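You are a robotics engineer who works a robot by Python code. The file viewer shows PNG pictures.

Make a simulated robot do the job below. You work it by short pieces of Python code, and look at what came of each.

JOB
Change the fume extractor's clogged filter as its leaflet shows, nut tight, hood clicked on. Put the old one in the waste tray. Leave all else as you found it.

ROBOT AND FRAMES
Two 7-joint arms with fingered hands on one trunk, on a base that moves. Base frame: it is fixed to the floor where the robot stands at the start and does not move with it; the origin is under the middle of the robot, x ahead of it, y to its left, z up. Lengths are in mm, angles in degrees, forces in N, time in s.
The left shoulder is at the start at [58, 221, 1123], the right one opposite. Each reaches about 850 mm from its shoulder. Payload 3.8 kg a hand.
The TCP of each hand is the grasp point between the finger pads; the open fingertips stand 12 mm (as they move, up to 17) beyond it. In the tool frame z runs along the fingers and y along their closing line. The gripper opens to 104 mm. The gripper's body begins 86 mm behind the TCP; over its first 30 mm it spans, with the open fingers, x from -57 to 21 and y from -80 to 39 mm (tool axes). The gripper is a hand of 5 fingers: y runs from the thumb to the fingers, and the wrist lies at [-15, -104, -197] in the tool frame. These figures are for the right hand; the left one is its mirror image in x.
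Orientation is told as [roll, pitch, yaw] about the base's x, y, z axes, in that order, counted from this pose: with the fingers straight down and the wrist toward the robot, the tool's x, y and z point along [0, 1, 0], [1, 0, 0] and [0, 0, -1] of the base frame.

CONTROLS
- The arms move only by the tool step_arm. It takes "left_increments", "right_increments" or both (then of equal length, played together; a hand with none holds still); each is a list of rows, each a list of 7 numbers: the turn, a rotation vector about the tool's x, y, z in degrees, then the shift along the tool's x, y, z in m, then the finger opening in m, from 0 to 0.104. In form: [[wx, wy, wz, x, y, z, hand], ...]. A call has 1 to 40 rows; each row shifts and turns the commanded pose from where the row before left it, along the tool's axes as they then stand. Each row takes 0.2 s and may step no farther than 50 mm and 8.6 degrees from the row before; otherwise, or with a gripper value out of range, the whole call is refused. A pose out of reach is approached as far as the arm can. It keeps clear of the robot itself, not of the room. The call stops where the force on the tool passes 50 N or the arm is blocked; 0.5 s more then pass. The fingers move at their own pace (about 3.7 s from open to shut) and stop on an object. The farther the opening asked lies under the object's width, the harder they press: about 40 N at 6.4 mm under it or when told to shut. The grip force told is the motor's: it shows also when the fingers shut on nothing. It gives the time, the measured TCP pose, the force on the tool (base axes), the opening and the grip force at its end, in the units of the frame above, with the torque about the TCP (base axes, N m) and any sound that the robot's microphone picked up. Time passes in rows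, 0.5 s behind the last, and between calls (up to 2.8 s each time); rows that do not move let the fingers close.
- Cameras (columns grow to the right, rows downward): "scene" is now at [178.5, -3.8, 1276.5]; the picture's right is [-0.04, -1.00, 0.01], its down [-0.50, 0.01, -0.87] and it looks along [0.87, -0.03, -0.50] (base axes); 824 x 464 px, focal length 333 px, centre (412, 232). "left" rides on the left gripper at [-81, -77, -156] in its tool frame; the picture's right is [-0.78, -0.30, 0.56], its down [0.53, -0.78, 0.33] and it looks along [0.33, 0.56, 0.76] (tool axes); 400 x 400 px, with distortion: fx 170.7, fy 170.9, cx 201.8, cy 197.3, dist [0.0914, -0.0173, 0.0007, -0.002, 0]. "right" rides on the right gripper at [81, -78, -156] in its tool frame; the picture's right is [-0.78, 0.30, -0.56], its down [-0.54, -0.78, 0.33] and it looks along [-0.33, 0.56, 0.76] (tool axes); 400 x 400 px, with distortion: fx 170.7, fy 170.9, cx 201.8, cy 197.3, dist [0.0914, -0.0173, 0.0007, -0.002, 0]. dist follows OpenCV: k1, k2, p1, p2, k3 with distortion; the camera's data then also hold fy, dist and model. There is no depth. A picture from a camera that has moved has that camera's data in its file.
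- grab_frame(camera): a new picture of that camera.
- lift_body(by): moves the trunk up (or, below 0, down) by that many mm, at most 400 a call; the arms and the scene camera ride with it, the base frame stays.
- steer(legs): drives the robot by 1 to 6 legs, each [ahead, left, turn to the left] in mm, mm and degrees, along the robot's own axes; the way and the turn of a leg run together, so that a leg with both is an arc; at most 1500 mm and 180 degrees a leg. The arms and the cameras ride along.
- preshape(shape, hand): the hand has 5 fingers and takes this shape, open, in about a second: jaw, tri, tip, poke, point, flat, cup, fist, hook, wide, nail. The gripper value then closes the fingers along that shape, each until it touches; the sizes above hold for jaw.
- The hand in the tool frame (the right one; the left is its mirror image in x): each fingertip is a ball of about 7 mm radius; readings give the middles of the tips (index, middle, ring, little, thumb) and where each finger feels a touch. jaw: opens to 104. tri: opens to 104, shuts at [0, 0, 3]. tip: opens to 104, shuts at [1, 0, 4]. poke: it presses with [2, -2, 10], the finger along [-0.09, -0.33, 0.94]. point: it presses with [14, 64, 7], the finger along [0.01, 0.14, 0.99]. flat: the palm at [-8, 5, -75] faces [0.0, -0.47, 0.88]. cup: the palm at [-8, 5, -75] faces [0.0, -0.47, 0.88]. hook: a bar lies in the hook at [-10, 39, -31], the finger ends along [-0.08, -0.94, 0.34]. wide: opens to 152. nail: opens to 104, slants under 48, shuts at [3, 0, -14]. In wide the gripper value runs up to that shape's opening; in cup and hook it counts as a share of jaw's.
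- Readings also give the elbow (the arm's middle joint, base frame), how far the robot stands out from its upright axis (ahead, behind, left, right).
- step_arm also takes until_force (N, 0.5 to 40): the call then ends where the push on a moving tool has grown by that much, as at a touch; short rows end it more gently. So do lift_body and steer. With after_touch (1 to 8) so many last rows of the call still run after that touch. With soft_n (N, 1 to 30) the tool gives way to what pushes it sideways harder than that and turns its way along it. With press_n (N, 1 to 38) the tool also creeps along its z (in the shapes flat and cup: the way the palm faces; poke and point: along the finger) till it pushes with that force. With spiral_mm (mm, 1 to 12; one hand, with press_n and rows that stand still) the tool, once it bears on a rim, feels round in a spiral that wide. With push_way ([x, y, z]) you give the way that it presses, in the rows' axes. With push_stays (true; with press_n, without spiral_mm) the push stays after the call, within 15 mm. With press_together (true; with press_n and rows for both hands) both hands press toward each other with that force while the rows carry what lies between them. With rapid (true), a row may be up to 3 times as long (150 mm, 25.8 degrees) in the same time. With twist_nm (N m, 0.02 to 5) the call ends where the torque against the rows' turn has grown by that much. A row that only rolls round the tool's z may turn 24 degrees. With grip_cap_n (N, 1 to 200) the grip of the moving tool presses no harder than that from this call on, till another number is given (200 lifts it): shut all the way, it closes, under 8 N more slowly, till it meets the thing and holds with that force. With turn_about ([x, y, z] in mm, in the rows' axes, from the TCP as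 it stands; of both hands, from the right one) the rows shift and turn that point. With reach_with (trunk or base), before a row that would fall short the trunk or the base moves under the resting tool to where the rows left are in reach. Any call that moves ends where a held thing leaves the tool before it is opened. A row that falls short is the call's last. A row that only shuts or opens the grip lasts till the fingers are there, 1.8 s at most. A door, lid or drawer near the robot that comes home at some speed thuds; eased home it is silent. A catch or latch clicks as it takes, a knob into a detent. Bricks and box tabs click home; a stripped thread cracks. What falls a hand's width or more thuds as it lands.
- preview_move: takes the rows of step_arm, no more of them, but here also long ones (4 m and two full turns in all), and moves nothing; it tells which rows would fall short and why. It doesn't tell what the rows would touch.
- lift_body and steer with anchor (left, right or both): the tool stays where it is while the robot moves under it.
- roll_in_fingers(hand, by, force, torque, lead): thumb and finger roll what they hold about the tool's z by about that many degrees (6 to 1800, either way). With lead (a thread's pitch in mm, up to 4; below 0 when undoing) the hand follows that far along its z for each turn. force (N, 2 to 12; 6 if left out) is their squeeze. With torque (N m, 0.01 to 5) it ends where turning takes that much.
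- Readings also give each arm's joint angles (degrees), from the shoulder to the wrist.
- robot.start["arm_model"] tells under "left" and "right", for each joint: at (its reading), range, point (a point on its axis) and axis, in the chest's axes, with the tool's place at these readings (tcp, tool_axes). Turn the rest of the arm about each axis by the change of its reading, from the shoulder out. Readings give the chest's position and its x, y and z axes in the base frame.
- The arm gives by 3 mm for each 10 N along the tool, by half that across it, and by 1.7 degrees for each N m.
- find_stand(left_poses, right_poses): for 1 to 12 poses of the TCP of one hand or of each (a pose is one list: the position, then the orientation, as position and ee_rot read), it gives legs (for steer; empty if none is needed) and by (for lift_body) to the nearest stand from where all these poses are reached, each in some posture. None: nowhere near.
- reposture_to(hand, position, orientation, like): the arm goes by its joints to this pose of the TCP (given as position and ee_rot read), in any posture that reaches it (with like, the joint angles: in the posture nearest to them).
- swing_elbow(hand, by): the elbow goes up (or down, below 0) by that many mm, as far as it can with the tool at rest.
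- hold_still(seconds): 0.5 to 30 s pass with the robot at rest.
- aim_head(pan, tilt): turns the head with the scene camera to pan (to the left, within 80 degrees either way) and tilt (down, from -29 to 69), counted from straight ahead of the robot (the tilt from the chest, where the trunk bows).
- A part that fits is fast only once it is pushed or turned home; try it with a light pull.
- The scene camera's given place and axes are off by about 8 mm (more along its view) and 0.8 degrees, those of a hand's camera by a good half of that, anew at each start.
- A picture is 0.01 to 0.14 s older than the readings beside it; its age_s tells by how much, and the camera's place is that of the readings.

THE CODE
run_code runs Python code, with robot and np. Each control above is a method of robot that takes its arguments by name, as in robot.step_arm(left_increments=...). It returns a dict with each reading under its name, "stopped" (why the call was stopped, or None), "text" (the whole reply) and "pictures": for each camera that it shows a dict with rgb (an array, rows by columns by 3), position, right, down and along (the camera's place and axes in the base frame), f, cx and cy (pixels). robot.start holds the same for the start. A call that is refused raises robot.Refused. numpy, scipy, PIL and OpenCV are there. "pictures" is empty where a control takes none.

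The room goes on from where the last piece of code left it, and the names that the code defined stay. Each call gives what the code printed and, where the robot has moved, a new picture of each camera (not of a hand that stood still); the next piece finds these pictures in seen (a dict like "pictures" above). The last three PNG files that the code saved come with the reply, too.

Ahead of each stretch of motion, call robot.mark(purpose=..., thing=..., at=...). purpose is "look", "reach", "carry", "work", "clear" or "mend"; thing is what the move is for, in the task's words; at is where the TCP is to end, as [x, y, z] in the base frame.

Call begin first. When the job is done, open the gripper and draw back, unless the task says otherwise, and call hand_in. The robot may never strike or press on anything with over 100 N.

Request:
begin()

```text
The code runs in /workdir/runs/start0.
t: 0.0
left_position: [463.4, 295.0, 1120.3]
left_ee_rot: [-0.1, 0.0, 0.0]
left_wrist_force: [-0.3, 0.9, 0.5]
left_wrist_torque: [-0.02, 0.01, -0.02]
left_grip_width: 103.9
left_grasp_force: 0.0
left_shape: jaw
left_fingertips: [[-4.8, 57.9, 3.1], [11.6, 58.3, 4.8], [28.1, 60.2, -0.1], [42.7, 57.8, -18.9], [0.2, -58.4, 2.0]]
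left_joint angles: [67.8, 54.5, -12.5, 118.6, 64.8, -115.1, 33.6]
left_elbow: [220.8, 457.7, 1058.0]
right_position: [418.9, -100.5, 1123.0]
right_ee_rot: [0.0, 0.1, 0.0]
right_wrist_force: [-0.6, -0.3, 0.2]
right_wrist_torque: [0.0, 0.04, 0.01]
right_grip_width: 103.7
right_grasp_force: 0.1
right_shape: jaw
right_fingertips: [[6.6, 57.9, 2.7], [-11.7, 59.1, 3.3], [-28.3, 59.0, -0.3], [-43.3, 57.5, -18.6], [-0.3, -59.3, 2.0]]
right_joint angles: [100.1, 40.2, -51.8, 124.9, -106.7, 114.9, -108.3]
right_elbow: [291.8, -391.3, 1143.1]
trunk travel left (down, up): [-204.0, 253.0]
robot x, y, heading: [-1.7, -2.5, 0.1]
stands out: [539.0, 316.0, 535.0, 462.0]
chest position: [19.2, 0.7, 1129.6]
chest axes: [[0.9859, 0.0, -0.1675], [0.0, 1.0, -0.0001], [0.1675, 0.0, 0.9859]]
head pan, tilt: [-2.1, 20.4]
at 0 s; pictures: scene, right, left
```

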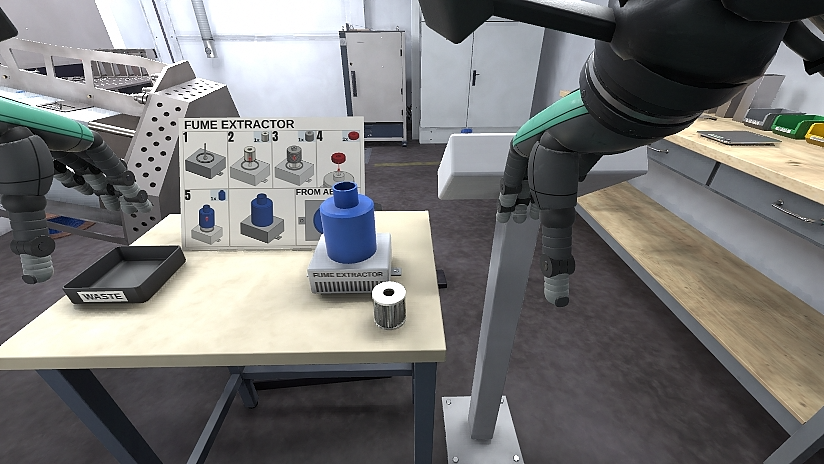

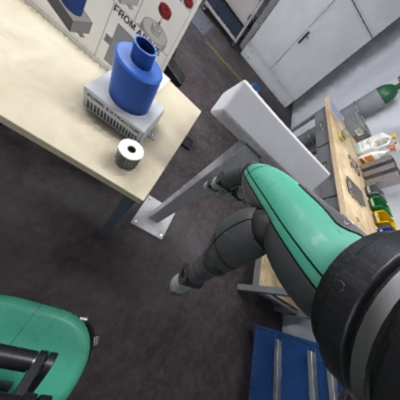

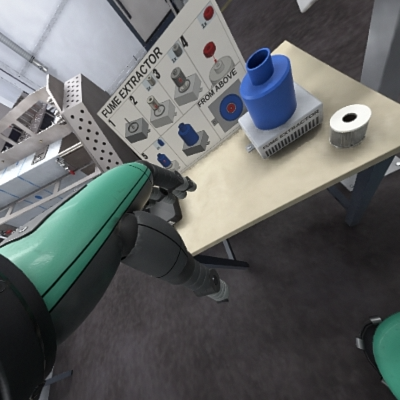

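```python
from PIL import Image
import cv2, json
print(robot.start.keys())
P=robot.start['pictures']
for k,v in P.items():
    print(k,{a:(b if a!='rgb' else b.shape) for a,b in v.items()})
def crop(p,box,s,name):
    im=Image.fromarray(p['rgb'] if isinstance(p,dict) else p).crop(box)
    im=im.resize((int(im.width*s),int(im.height*s)),Image.LANCZOS); im.save(name)
crop(P['scene'],(170,105,380,260),6,'a.png')
crop(P['scene'],(290,170,460,340),6,'b.png')
crop(P['left'],(90,0,390,200),4,'c.png')
print(robot.start['arm_model'])
print([m for m in dir(robot) if not m.startswith('_')])
```

```text
dict_keys(['stopped', 'text', 't', 'left_position', 'left_ee_rot', 'left_wrist_force', 'left_wrist_torque', 'left_grip_width', 'left_grasp_force', 'left_shape', 'left_fingertips', 'left_joint angles', 'left_elbow', 'right_position', 'right_ee_rot', 'right_wrist_force', 'right_wrist_torque', 'right_grip_width', 'right_grasp_force', 'right_shape', 'right_fingertips', 'right_joint angles', 'right_elbow', 'trunk travel left (down, up)', 'robot x, y, heading', 'stands out', 'chest position', 'chest axes', 'head pan, tilt', 'pictures', 'arm_model'])
scene {'position': array([ 178.5,   -3.8, 1276.5]), 'right': array([-0.0367, -0.9993,  0.0063]), 'down': array([-0.5001,  0.0129, -0.8659]), 'along': array([ 0.8652, -0.0349, -0.5002]), 'f': 333.4, 'cx': 412.0, 'cy': 232.0, 'age_s': 0.104, 'rgb': (464, 824, 3)}
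right {'position': array([ 341.9,  -19.2, 1278.3]), 'right': array([ 0.2964, -0.7769,  0.5554]), 'down': array([-0.7772, -0.5342, -0.3326]), 'along': array([ 0.555 , -0.3331, -0.7622]), 'f': 170.7, 'cx': 201.8, 'cy': 197.3, 'fy': 170.9, 'dist': array([ 0.0914, -0.0173,  0.0007, -0.002 ,  0.    ]), 'model': 'radial', 'age_s': 0.092, 'rgb': (400, 400, 3)}
left {'position': array([ 387.3,  213.2, 1276.6]), 'right': array([-0.2968, -0.7766, -0.5557]), 'down': array([-0.7773,  0.5346, -0.3317]), 'along': array([ 0.5547,  0.3334, -0.7623]), 'f': 170.7, 'cx': 201.8, 'cy': 197.3, 'fy': 170.9, 'dist': array([ 0.0914, -0.0173,  0.0007, -0.002 ,  0.    ]), 'model': 'radial', 'age_s': 0.084, 'rgb': (400, 400, 3)}
{'left': {'at': [67.8, 54.49, -12.52, 118.61, 64.8, -115.14, 33.57], 'range': [[-66.0, 170.0], [-23.0, 147.0], [-147.0, 147.0], [2.0, 144.0], [-164.0, 164.0], [-115.0, 115.0], [-172.0, 172.0]], 'point': [[39.7, 152.0, 0.2], [39.7, 221.0, 0.2], [86.8, 292.4, -19.0], [212.5, 455.0, -39.0], [256.0, 421.9, 55.3], [302.7, 310.3, 242.7], [342.7, 310.3, 204.9]], 'axis': [[0.0, -1.0, 0.0], [0.3775, 0.0, 0.926], [-0.5379, -0.814, 0.2193], [0.654, -0.5671, -0.5007], [-0.2094, 0.5003, -0.8401], [-0.3793, -0.8335, -0.4018], [-0.7269, -0.0002, 0.6867]], 'slides': [False, False, False, False, False, False, False], 'tcp': [438.6, 295.3, 65.7], 'tool_axes': [[-0.0005, 1.0, -0.0002], [0.9859, 0.0005, 0.1673], [0.1673, -0.0001, -0.9859]]}, 'right': {'at': [100.08, 40.18, -51.75, 124.91, -106.72, 114.89, -108.31], 'range': [[-66.0, 170.0], [-23.0, 147.0], [-147.0, 147.0], [2.0, 144.0], [-164.0, 164.0], [-115.0, 115.0], [-172.0, 172.0]], 'point': [[39.7, -152.1, 0.2], [39.7, -221.2, 0.2], [105.6, -277.7, 11.9], [270.9, -391.8, 60.0], [284.1, -306.9, 127.1], [259.5, -114.8, 237.7], [299.5, -114.8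, 199.9]], 'axis': [[0.0, -1.0, 0.0], [0.1753, 0.0001, -0.9845], [0.7522, -0.6452, 0.1339], [-0.5309, -0.473, 0.7032], [-0.1104, 0.8613, 0.496], [-0.652, 0.3139, -0.6902], [0.7269, 0.0, -0.6867]], 'slides': [False, False, False, False, False, False, False], 'tcp': [395.5, -99.8, 60.7], 'tool_axes': [[-0.0001, 1.0, -0.0001], [0.9859, 0.0002, 0.1673], [0.1673, -0.0001, -0.9859]]}}
['Refused', 'start']
at 0 s; pictures: a.png, b.png, c.png
```

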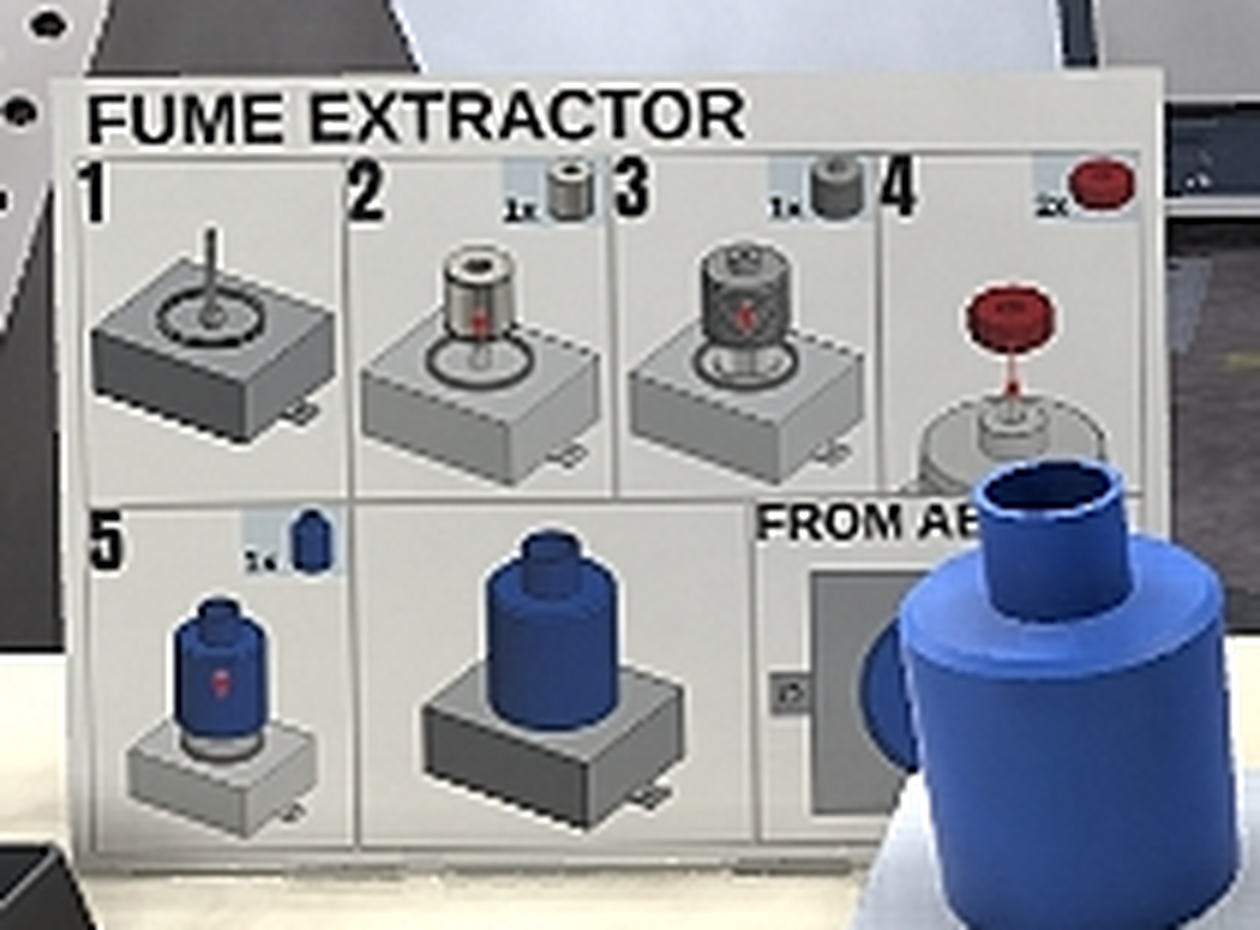

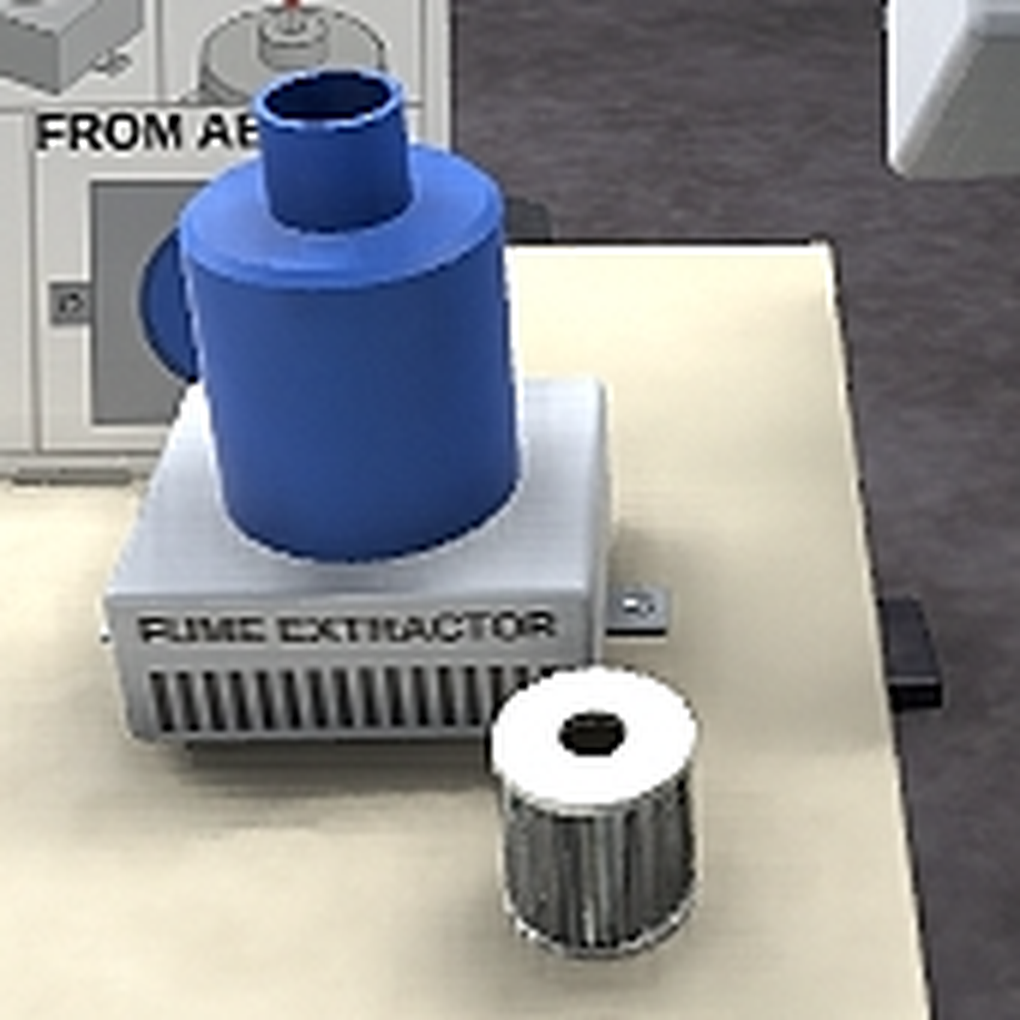

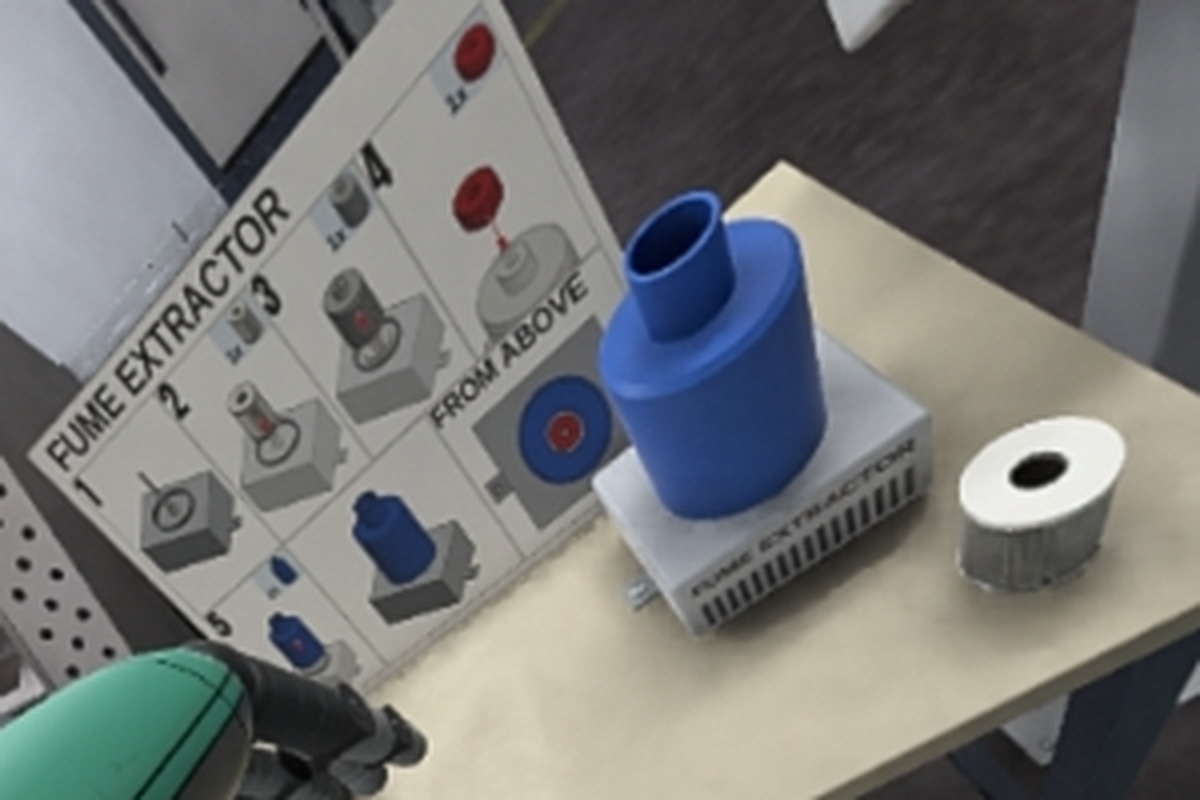

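```python
from scipy.spatial.transform import Rotation as Rot
from PIL import ImageDraw
def K(p): return np.array([[p['f'],0,p['cx']],[0,p.get('fy',p['f']),p['cy']],[0,0,1.]])
def D(p): return np.array(p['dist'],float) if 'dist' in p else np.zeros(5)
def RC(p): return np.array([p['right'],p['down'],p['along']]).T
def ray(p,u,v):
    n=cv2.undistortPointsIter(np.array([[[u,v]]],float),K(p),D(p),None,None,(cv2.TERM_CRITERIA_COUNT|cv2.TERM_CRITERIA_EPS,100,1e-9))[0,0]
    d=RC(p)@np.array([n[0],n[1],1]); return np.array(p['position'],float),d/np.linalg.norm(d)
def proj(p,X):
    X=np.atleast_2d(np.array(X,float)); c=(X-p['position'])@RC(p)
    return cv2.projectPoints(c,np.zeros(3),np.zeros(3),K(p),D(p))[0][:,0]
def tri(*obs):
    A=np.zeros((3,3));b=np.zeros(3);R=[]
    for p,u,v in obs:
        o,d=ray(p,u,v);M=np.eye(3)-np.outer(d,d);A+=M;b+=M@o;R.append((o,M))
    X=np.linalg.solve(A,b)
    return X.round(1),[round(float(np.linalg.norm(M@(X-o))),1) for o,M in R]
def onz(p,u,v,z):
    o,d=ray(p,u,v);return o+d*(z-o[2])/d[2]
def crop(p,box,s,name,grid=10,pts=None):
    im=Image.fromarray(p['rgb']).crop(box)
    im=im.resize((int(im.width*s),int(im.height*s)),Image.BICUBIC)
    dr=ImageDraw.Draw(im)
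    if grid:
        for u in range((box[0]//grid+1)*grid,box[2],grid):
            x=(u-box[0]+.5)*s; dr.line([x,0,x,8],fill='red'); dr.text((x+2,8),str(u),fill='red')
        for v in range((box[1]//grid+1)*grid,box[3],grid):
            y=(v-box[1]+.5)*s; dr.line([0,y,8,y],fill='red'); dr.text((10,y-5),str(v),fill='red')
    if pts is not None:
        for u,v in pts:
            x=(u-box[0]+.5)*s;y=(v-box[1]+.5)*s; dr.ellipse([x-1.2,y-1.2,x+1.2,y+1.2],fill=(0,255,0))
    im.save(name)
P0=P
crop(P['scene'],(300,170,420,340),7,'a.png')
crop(P['right'],(70,25,210,210),6,'b.png')
crop(P['left'],(230,30,400,170),7,'c.png')
```

```text
at 0 s; pictures: a.png, b.png, c.png
```

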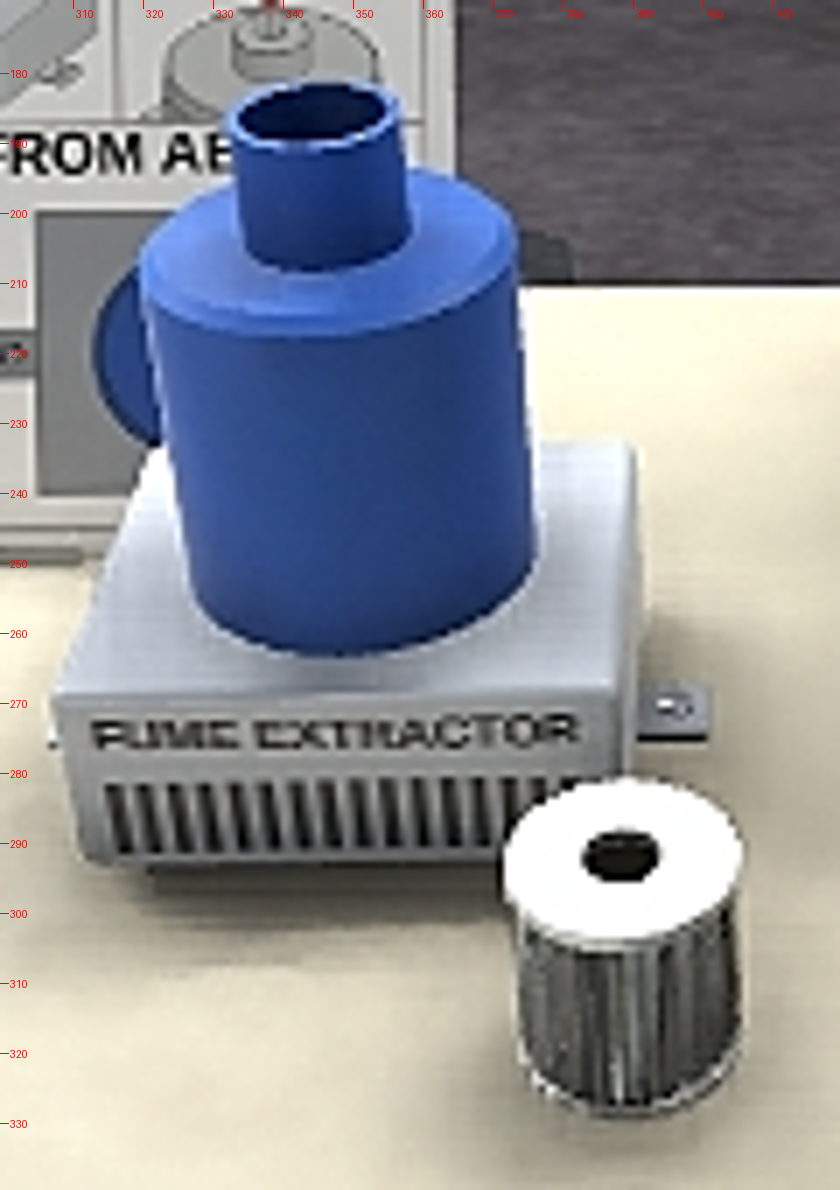

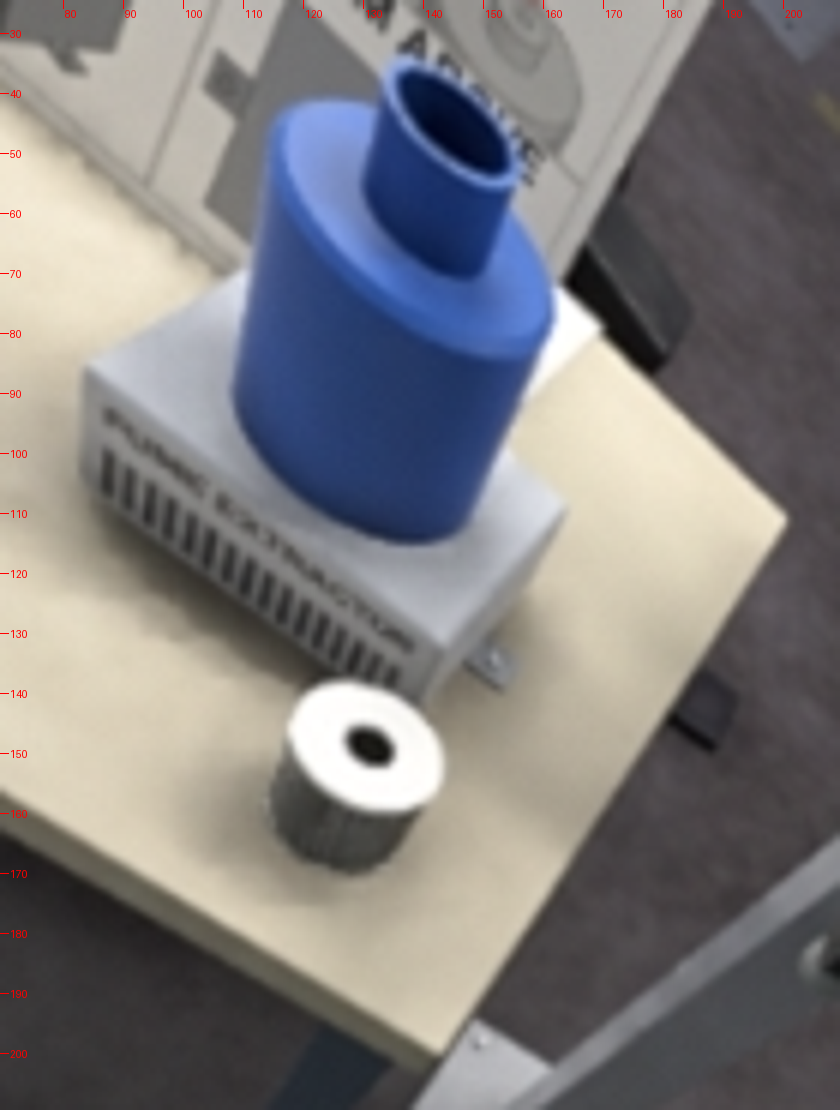

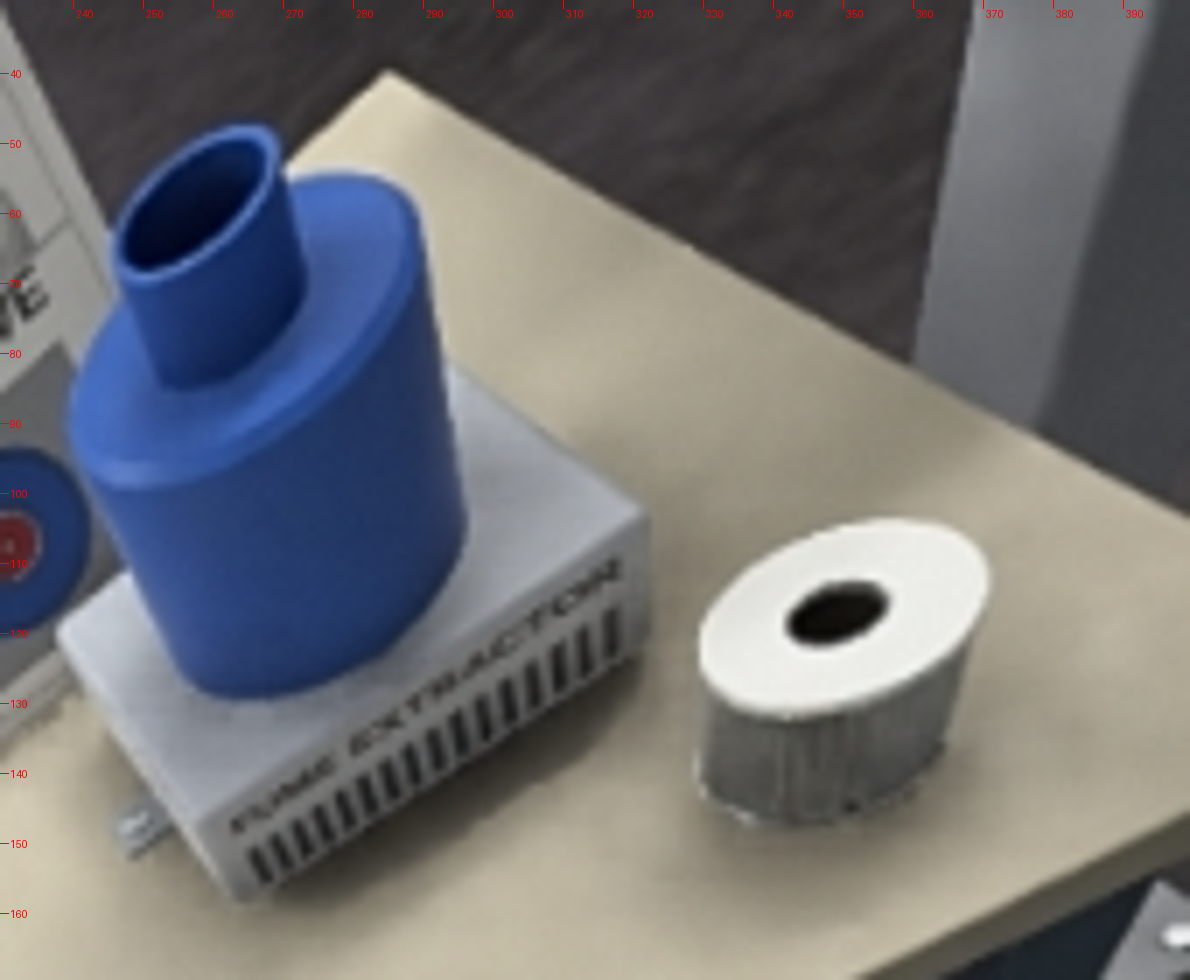

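```python
S,Rr,L=P0['scene'],P0['right'],P0['left']
def cp(box,s): return lambda x,y:(box[0]+x/s-.5,box[1]+y/s-.5)
a=cp((300,170),7);b=cp((70,25),6);c=cp((230,30),7)
feat={'necktop':(a(315,115),b(450,121),c(197,202)),
'filterhole':(a(621,855),b(370,746),c(838,613)),
'boxFL':(a(52,692),b(84,368),c(195,820)),
'boxFR':(a(625,692),b(443,648),c(648,512)),
'boxBR':(a(634,442),b(566,510),None),
'boxBL':(None,None,c(57,630)),
'tableBR':((428.3,210.5),b(788,519),c(388,70)),
'tableFR':((445.5,349.5),b(440,1053),None),
'screwR':(a(676,705),b(492,660),None)}
for k,f in feat.items():
    o=[(p,*uv) for p,uv in zip((S,Rr,L),f) if uv is not None]
    if len(o)>1: print(k,tri(*o), tri(*o[1:]) if len(o)==3 else '')
```

```text
necktop (array([ 742.3,  103.3, 1046.7]), [7.8, 7.1, 3.1]) (array([ 735.8,  107.3, 1050. ]), [3.2, 3.2])
filterhole (array([612.5,  26.9, 909.3]), [9.2, 7.5, 2.0]) (array([607.1,  33. , 916.3]), [1.5, 1.5])
boxFL (array([687.2, 178.9, 905.5]), [8.1, 6.5, 3.1]) (array([682.9, 182.3, 908.9]), [2.8, 2.8])
boxFR (array([682.5,  29.3, 905. ]), [10.9, 8.7, 2.7]) (array([675.3,  36.3, 911.9]), [2.0, 2.0])
boxBR (array([734.3,  21.3, 956.7]), [5.7, 5.7]) 
tableBR (array([1024.9,  -73.5,  849.5]), [12.4, 10.1, 3.4]) (array([1014.4,  -65.7,  852.5]), [3.9, 3.9])
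tableFR (array([530.3, -61.3, 865.8]), [9.4, 9.4]) 
screwR (array([693.5,  12.8, 898.2]), [7.9, 7.9])
at 0 s; pictures: none, as the robot has not moved
```

```python
crop(S,(420,110,670,464),3.4,'a.png',grid=20)
crop(Rr,(120,60,350,310),4.5,'b.png',grid=20)
crop(S,(0,160,260,464),4,'c.png',grid=20)
```

```text
at 0 s; pictures: a.png, b.png, c.png
```

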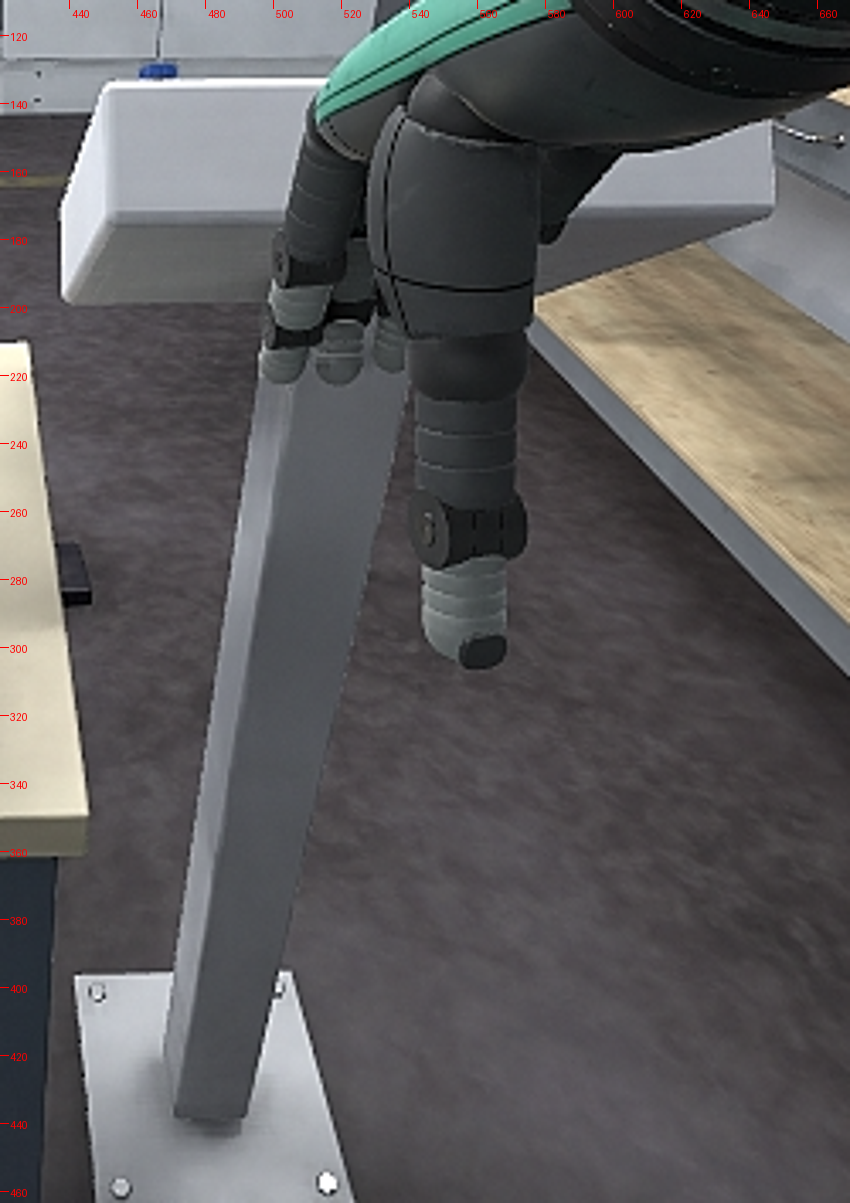

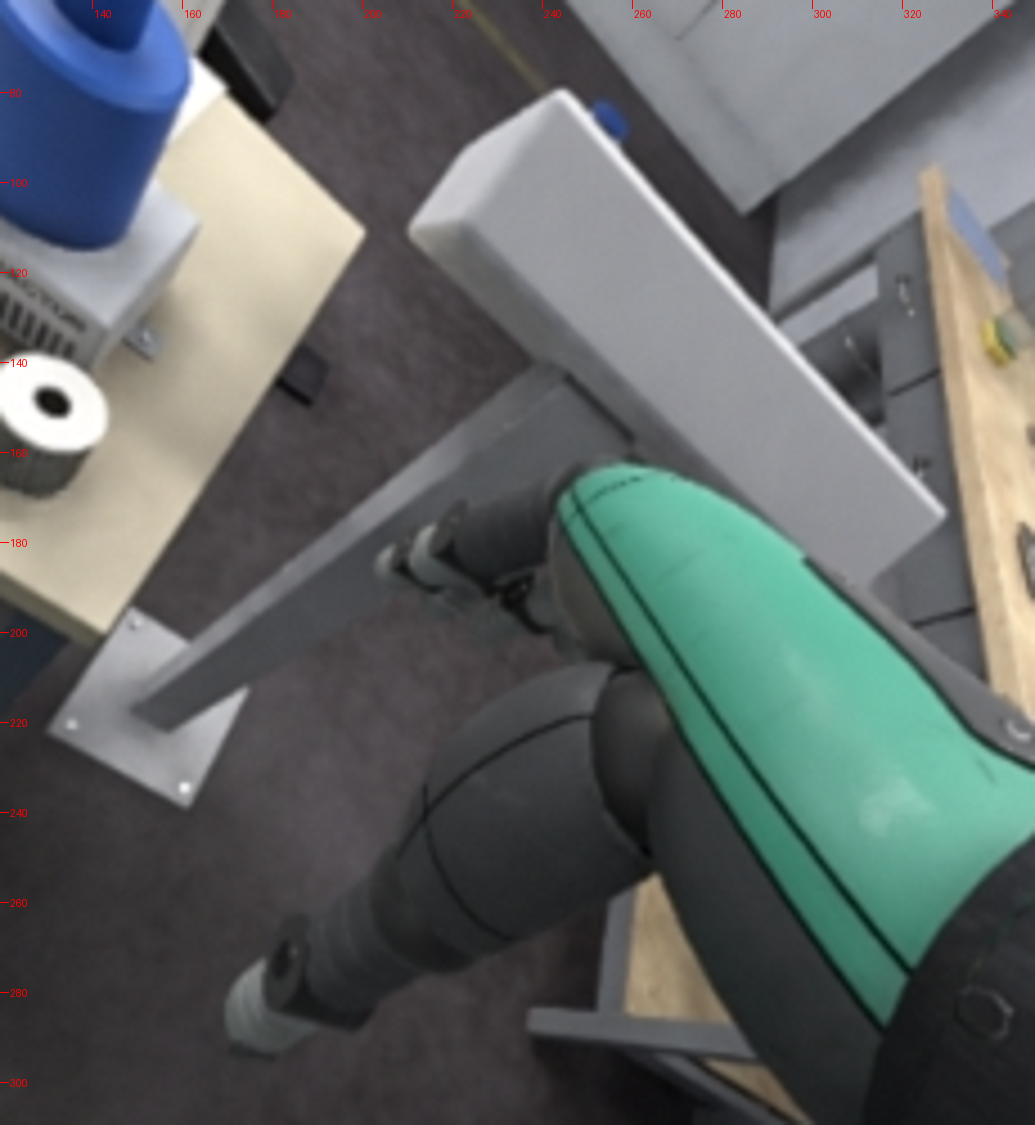

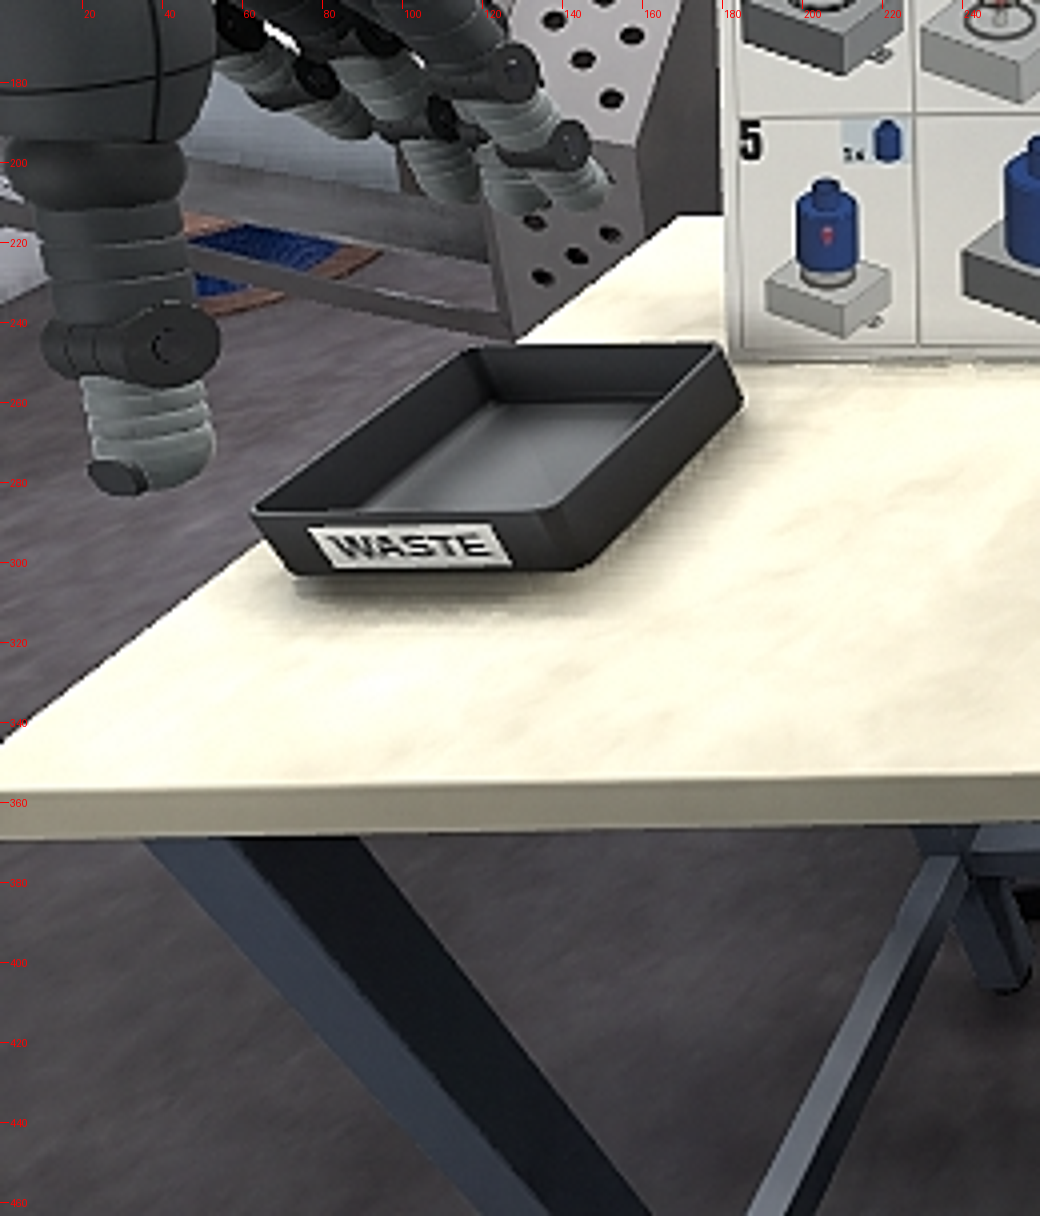

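```python
from scipy.optimize import least_squares
R0=np.array([[0,1,0],[1,0,0],[0,0,-1.]]).T
def Rtool(rpy): return Rot.from_euler('xyz',rpy,degrees=True).as_matrix()@R0
def rpy_of(R): return Rot.from_matrix(R@R0.T).as_euler('xyz',degrees=True)
def tips(r,h): return np.array(r[h+'_position'])+np.array(r[h+'_fingertips'])@Rtool(r[h+'_ee_rot']).T
st=robot.start
for h in('left','right'):
    print(h,proj(S,tips(st,h)).round(1).tolist(), proj(P0[h],tips(st,h)).round(1).tolist())
a=cp((420,110),3.4);b=cp((120,60),4.5);c=cp((0,160),4)
print('head TL',tri((S,*a(105,82)),(Rr,*b(562,90))))
print('head BLfar',tri((S,*a(65,300)),(Rr,*b(410,232))))
print('head BLnear',tri((S,*a(112,220)),(Rr,*b(467,235))))
print('plate BL',tri((S,*a(75,975)),(Rr,*b(132,607))), onz(S,*a(75,975),10), onz(Rr,*b(132,607),10))
print('plate FL', onz(Rr,*b(49,732),10),onz(Rr,*b(190,807),10))
for n,uv in dict(trayFL=(250,511),trayFR=(562,509),trayBL=(468,347),trayBR=(724,343)).items(): print(n,onz(S,*c(*uv),885))
for n,uv in dict(trayFLb=(295,575),trayFRb=(585,571),trayBRb=(746,400),edge=(0,790),edge2=(1040,770),leaf=(735,362),leaf2=(1040,358),tBL=(678,215)).items(): print(n,onz(S,*c(*uv),850))
crop(S,(480,170,600,320),7,'a.png',pts=proj(S,tips(st,'right')))
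crop(Rr,(150,150,270,310),7,'b.png',pts=proj(Rr,tips(st,'right')))
crop(L,(130,150,250,310),7,'c.png',pts=proj(L,tips(st,'left')))
```

```text
left [[132.0, 204.9], [117.6, 206.4], [101.4, 201.7], [77.2, 186.7], [23.9, 266.7]] [[193.3, 189.5], [184.7, 196.5], [172.9, 200.7], [154.9, 203.6], [222.8, 289.0]]
right [[488.7, 217.3], [506.1, 217.0], [522.7, 213.8], [541.4, 197.8], [537.2, 291.9]] [[209.7, 187.7], [220.2, 194.8], [231.0, 200.6], [249.1, 203.2], [180.9, 289.2]]
head TL (array([ 689.6,  -75.7, 1153.5]), [6.0, 6.0])
head BLfar (array([839.9, -81.8, 980.2]), [6.0, 6.0])
head BLnear (array([ 691.2,  -84.3, 1087.6]), [5.1, 5.1])
plate BL (array([ 886.8, -127.7,  214.5]), [10.7, 10.7]) [1020.15083677 -163.96875019   10.        ] [ 994.59899527 -136.09071436   10.        ]
plate FL [ 736.01914044 -129.8503951    10.        ] [ 733.16377812 -386.568795     10.        ]
trayFL [672.67156338 608.03123027 885.        ]
trayFR [670.04971761 469.29002761 885.        ]
trayBL [810.58590026 610.25464052 885.        ]
trayBR [811.0222659  475.22713202 885.        ]
trayFLb [669.10830288 602.47690801 850.        ]
trayFRb [667.91926831 471.1786512  850.        ]
trayBRb [807.13235822 472.80895022 850.        ]
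edge [548.893411   614.10853715 850.        ]
edge2 [545.97450947 219.63673701 850.        ]
leaf [846.46767192 500.18817958 850.        ]
leaf2 [846.02400452 325.75544903 850.        ]
tBL [1038.87304569  643.97007288  850.        ]
at 0 s; pictures: a.png, b.png, c.png
```

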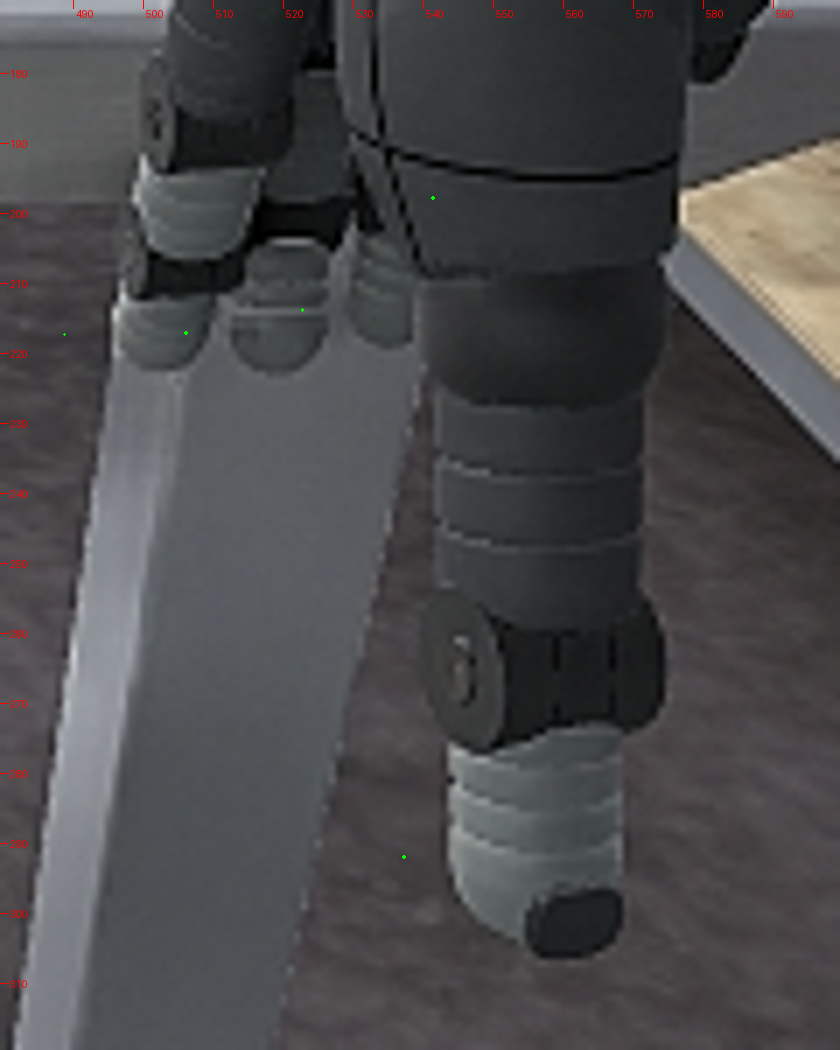

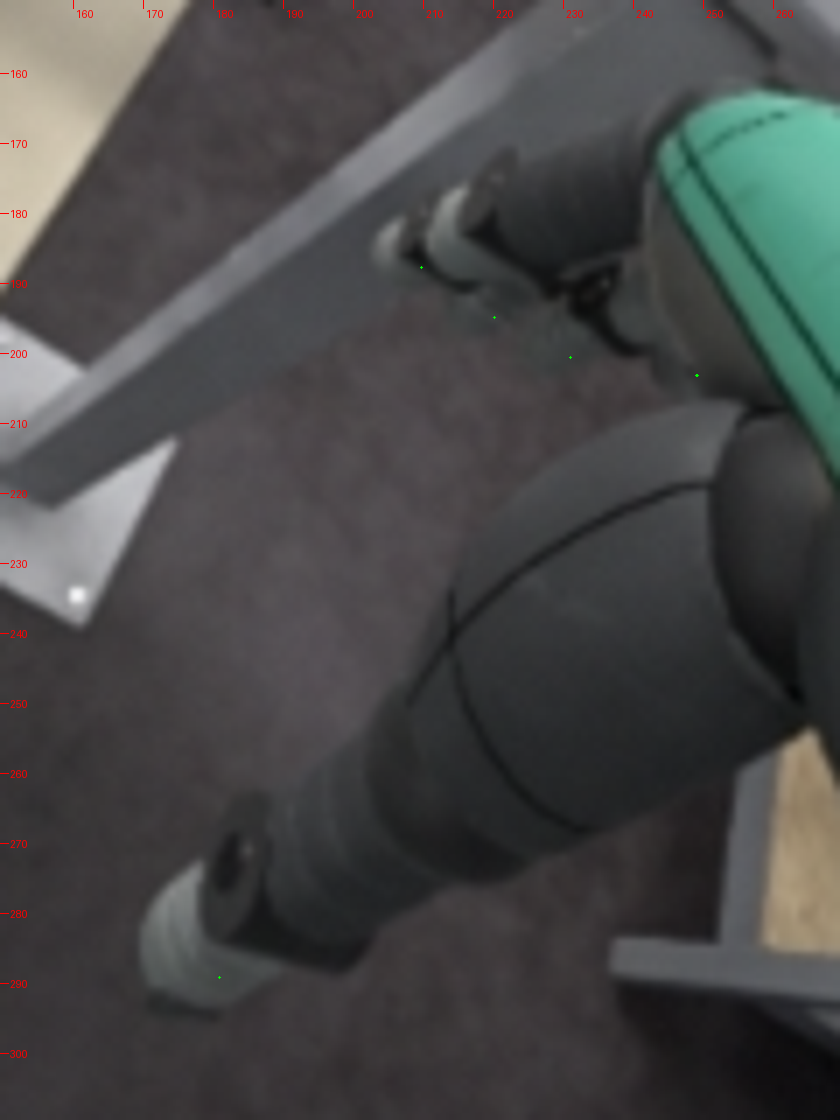

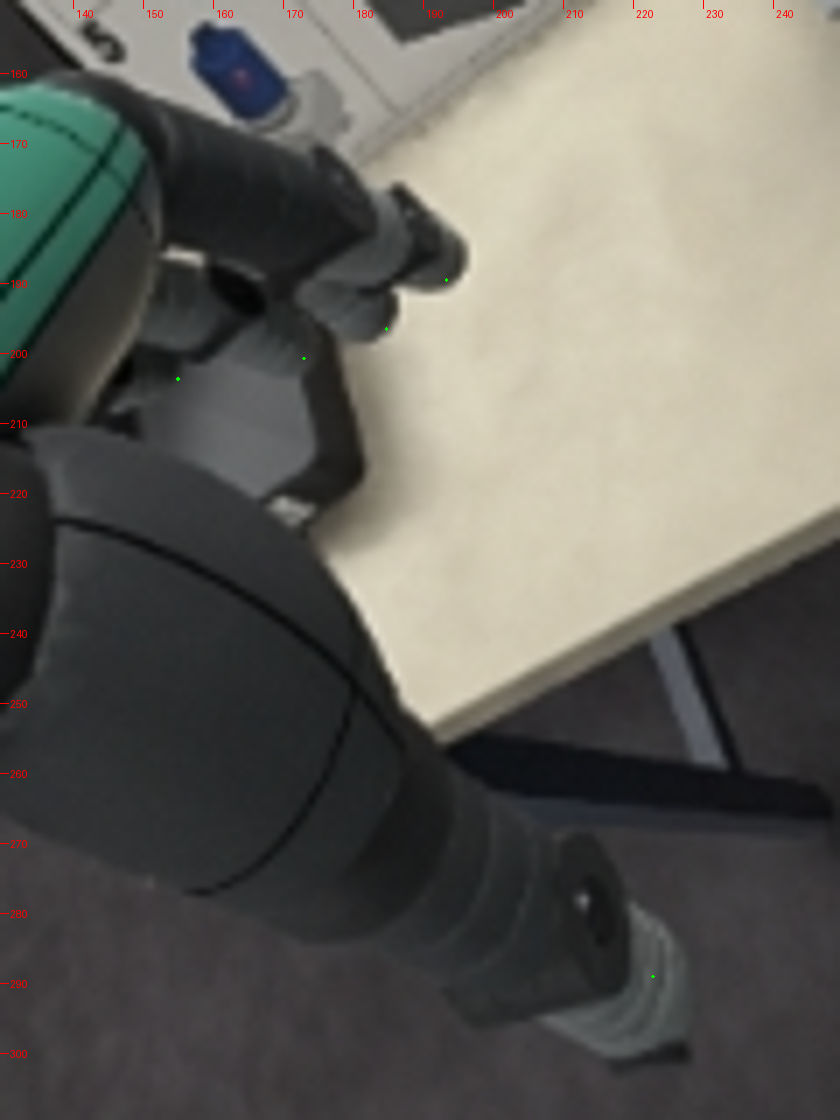

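```python
CAMS=['scene','right','left']
corr={k:np.zeros(6) for k in CAMS}
for k in CAMS: P0[k]['cam']=k
def cor(p,cc=None):
    c=(cc or corr)[p['cam']]; R=RC(p); U,_,Vt=np.linalg.svd(R); R=U@Vt
    q=dict(p); q['position']=np.array(p['position'])+R@c[:3]
    R2=R@Rot.from_rotvec(np.radians(c[3:])).as_matrix()
    q['right'],q['down'],q['along']=R2.T
    return q
PTS={}  # name -> list of (pic,u,v,sigma)
KNOWN=[] # (pic,X,u,v,sigma)
for k,f in feat.items():
    o=[(p,*uv,0.7) for p,uv in zip((S,Rr,L),f) if uv is not None]
    if len(o)>1: PTS[k]=o
PTS['headTL']=[(S,*a(105,82),1),(Rr,*b(562,90),1)]
PTS['headBL']=[(S,*a(65,300),1),(Rr,*b(410,232),1)]
PTS['plateBL']=[(S,*a(75,975),.7),(Rr,*b(132,607),.7),(L,230+1158/7-.5,30+882/7-.5,.7)]
PTS['boltBL']=[(S,*a(97,991),.7),(Rr,*b(136,623),.7),(L,230+1180/7-.5,30+935/7-.5,1)]
PTS['boltFL']=[(S,*a(121,1187),.7),(Rr,*b(71,723),.7)]
PTS['boltFR']=[(S,*a(327,1182),.7),(Rr,*b(185,788),.7)]
PTS['bluebtn']=[(S,*a(158,70),1),(Rr,*b(611,120),1)]
PTS['leafTL']=[(S,170+50/6-.5,105+77/6-.5,1),(L,90+27/4-.5,455/4-.5,1)]
PTS['leafnut']=[(S,170+1011/6-.5,105+318/6-.5,.7),(L,90+478/4-.5,198/4-.5,.7)]
PTS['leafnut2']=[(S,170+1102/6-.5,105+184/6-.5,.7),(L,90+475/4-.5,52/4-.5,.7)]
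tr=tips(st,'right');tl=tips(st,'left')
KNOWN+=[(S,tr[0],502.5,215.5,1.5),(S,tr[1],519,216,1.5),(S,tr[2],535.5,213,2),(S,tr[4],556,292.5,2.5),
        (S,tl[0],141,204,2.5),(S,tl[1],127,205,2.5),(S,tl[2],109.5,202.5,2.5),(S,tl[4],37,269,3),
        (Rr,tr[0],208,185.5,1.5),(Rr,tr[4],178,285,2),(L,tl[0],191.3,186.3,1.5),(L,tl[1],181.5,193.7,1.5),(L,tl[4],219,291,2.5)]
ZEQ=[(['tableBR','tableFR'],1.),(['boxFL','boxFR','boxBR'],1.),(['boltBL','boltFL','boltFR'],2.)]
ZFIX=[('plateBL',10,5),('boltFL',15,6)]
SIG={'scene':np.array([6,6,9,.6,.6,.6]),'right':np.array([3,3,4,.35,.35,.35]),'left':np.array([3,3,4,.35,.35,.35])}
def BA():
    names=list(PTS)
    X0=np.array([tri(*[(cor(p),u,v) for p,u,v,s in PTS[n]])[0] for n in names])
    def res(x):
        cc={k:x[6*i:6*i+6] for i,k in enumerate(CAMS)}; X=dict(zip(names,x[18:].reshape(-1,3)))
        r=[cc[k]/SIG[k] for k in CAMS]; cache={}
        def C(p):
            if id(p) not in cache: cache[id(p)]=cor(p,cc)
            return cache[id(p)]
        for n in names:
            for p,u,v,s in PTS[n]: r.append((proj(C(p),X[n])[0]-(u,v))/s)
        for p,Xk,u,v,s in KNOWN: r.append((proj(C(p),Xk)[0]-(u,v))/s)
        for ns,s in ZEQ:
            z=np.array([X[n][2] for n in ns]); r.append((z-z.mean())/s)
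        for n,z,s in ZFIX: r.append([(X[n][2]-z)/s])
        return np.concatenate(r)
    o=least_squares(res,np.r_[np.concatenate([corr[k] for k in CAMS]),X0.ravel()],loss='soft_l1')
    sd=np.sqrt(np.diag(np.linalg.inv(o.jac.T@o.jac)))
    for i,k in enumerate(CAMS): corr[k]=o.x[6*i:6*i+6]; print(k,corr[k].round(2),sd[6*i:6*i+6].round(2))
    X=dict(zip(names,o.x[18:].reshape(-1,3)))
    for n,s in zip(names,sd[18:].reshape(-1,3)): print(n,X[n].round(1),s.round(1))
    print('rms',np.sqrt(np.mean(o.fun**2)))
    return X
X=BA()
Sc=cor(S)
for n,uv in dict(trayFL=(250,511),trayFR=(562,509),trayBL=(468,347),trayBR=(724,343)).items(): print(n,onz(Sc,*c(*uv),X['tableBR'][2]+35))
for n,uv in dict(trayFLb=(295,575),trayFRb=(585,571),trayBRb=(746,400),edge=(0,790),edge2=(1040,770),leaf=(735,362),leaf2=(1040,358),tBL=(678,215)).items(): print(n,onz(Sc,*c(*uv),X['tableBR'][2]))
```

```text
scene [-16.15  -3.62   0.34  -0.85   0.48   0.28] [3.02 2.09 1.75 0.34 0.39 0.2 ]
right [ 0.96  0.29 -3.39 -0.24  0.79 -0.08] [1.63 1.75 2.24 0.32 0.35 0.23]
left [ 5.26  1.71  5.69 -0.16 -0.68 -0.42] [2.16 1.68 2.91 0.3  0.48 0.35]
necktop [ 751.6  107.9 1039.4] [6.3 1.7 3.4]
filterhole [620.7  30.2 898. ] [4.9 1.6 4.8]
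boxFL [697.9 185.4 892.7] [6.  2.4 5. ]
boxFR [693.6  32.6 892.5] [6.1 2.1 5. ]
boxBR [823.9  29.2 892.7] [8.8 2.5 5.1]
tableBR [1068.4  -78.5  821.2] [19.4  5.2 10.2]
tableFR [557.4 -64.2 821.6] [ 7.5  2.7 10.2]
screwR [749.2  17.7 845.8] [14.2  2.5 11.7]
headTL [ 801.9  -89.7 1119.1] [34.3  6.1 10.2]
headBL [966.2 -96.6 911.8] [44.6  7.3 22.7]
plateBL [ 996.2 -158.7   11.4] [9.5 8.4 5.3]
boltBL [ 970.6 -176.9   15.7] [9.6 7.5 6.6]
boltFL [ 762.  -171.6   15.5] [8.  6.6 6. ]
boltFR [ 757.2 -383.3   15.5] [8.3 7.4 6.6]
bluebtn [ 816.7 -121.1 1121.8] [37.   8.3 10.6]
leafTL [1129.2  591.  1083.7] [78.1 45.3 17.3]
leafnut [ 967.4  151.7 1021.9] [16.1  2.9  5.9]
leafnut2 [ 989.2  114.  1069.2] [15.9  2.7  4.9]
rms 9.86810438149098
trayFL [706.18450188 657.21767377 856.22243608]
trayFR [701.91637201 509.85199082 856.22243608]
trayBL [849.25290774 654.87054252 856.22243608]
trayBR [848.19102067 512.09102425 856.22243608]
trayFLb [699.40343836 648.44274394 821.22243608]
trayFRb [696.72977427 509.59176838 821.22243608]
trayBRb [840.75895905 507.53292525 821.22243608]
edge [574.06537512 664.65825672 821.22243608]
edge2 [566.73212415 245.86103311 821.22243608]
leaf [881.50859602 535.2539952  821.22243608]
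leaf2 [879.11566972 351.91701745 821.22243608]
tBL [1079.43073841  680.12152224  821.22243608]
at 0 s; pictures: none, as the robot has not moved
```

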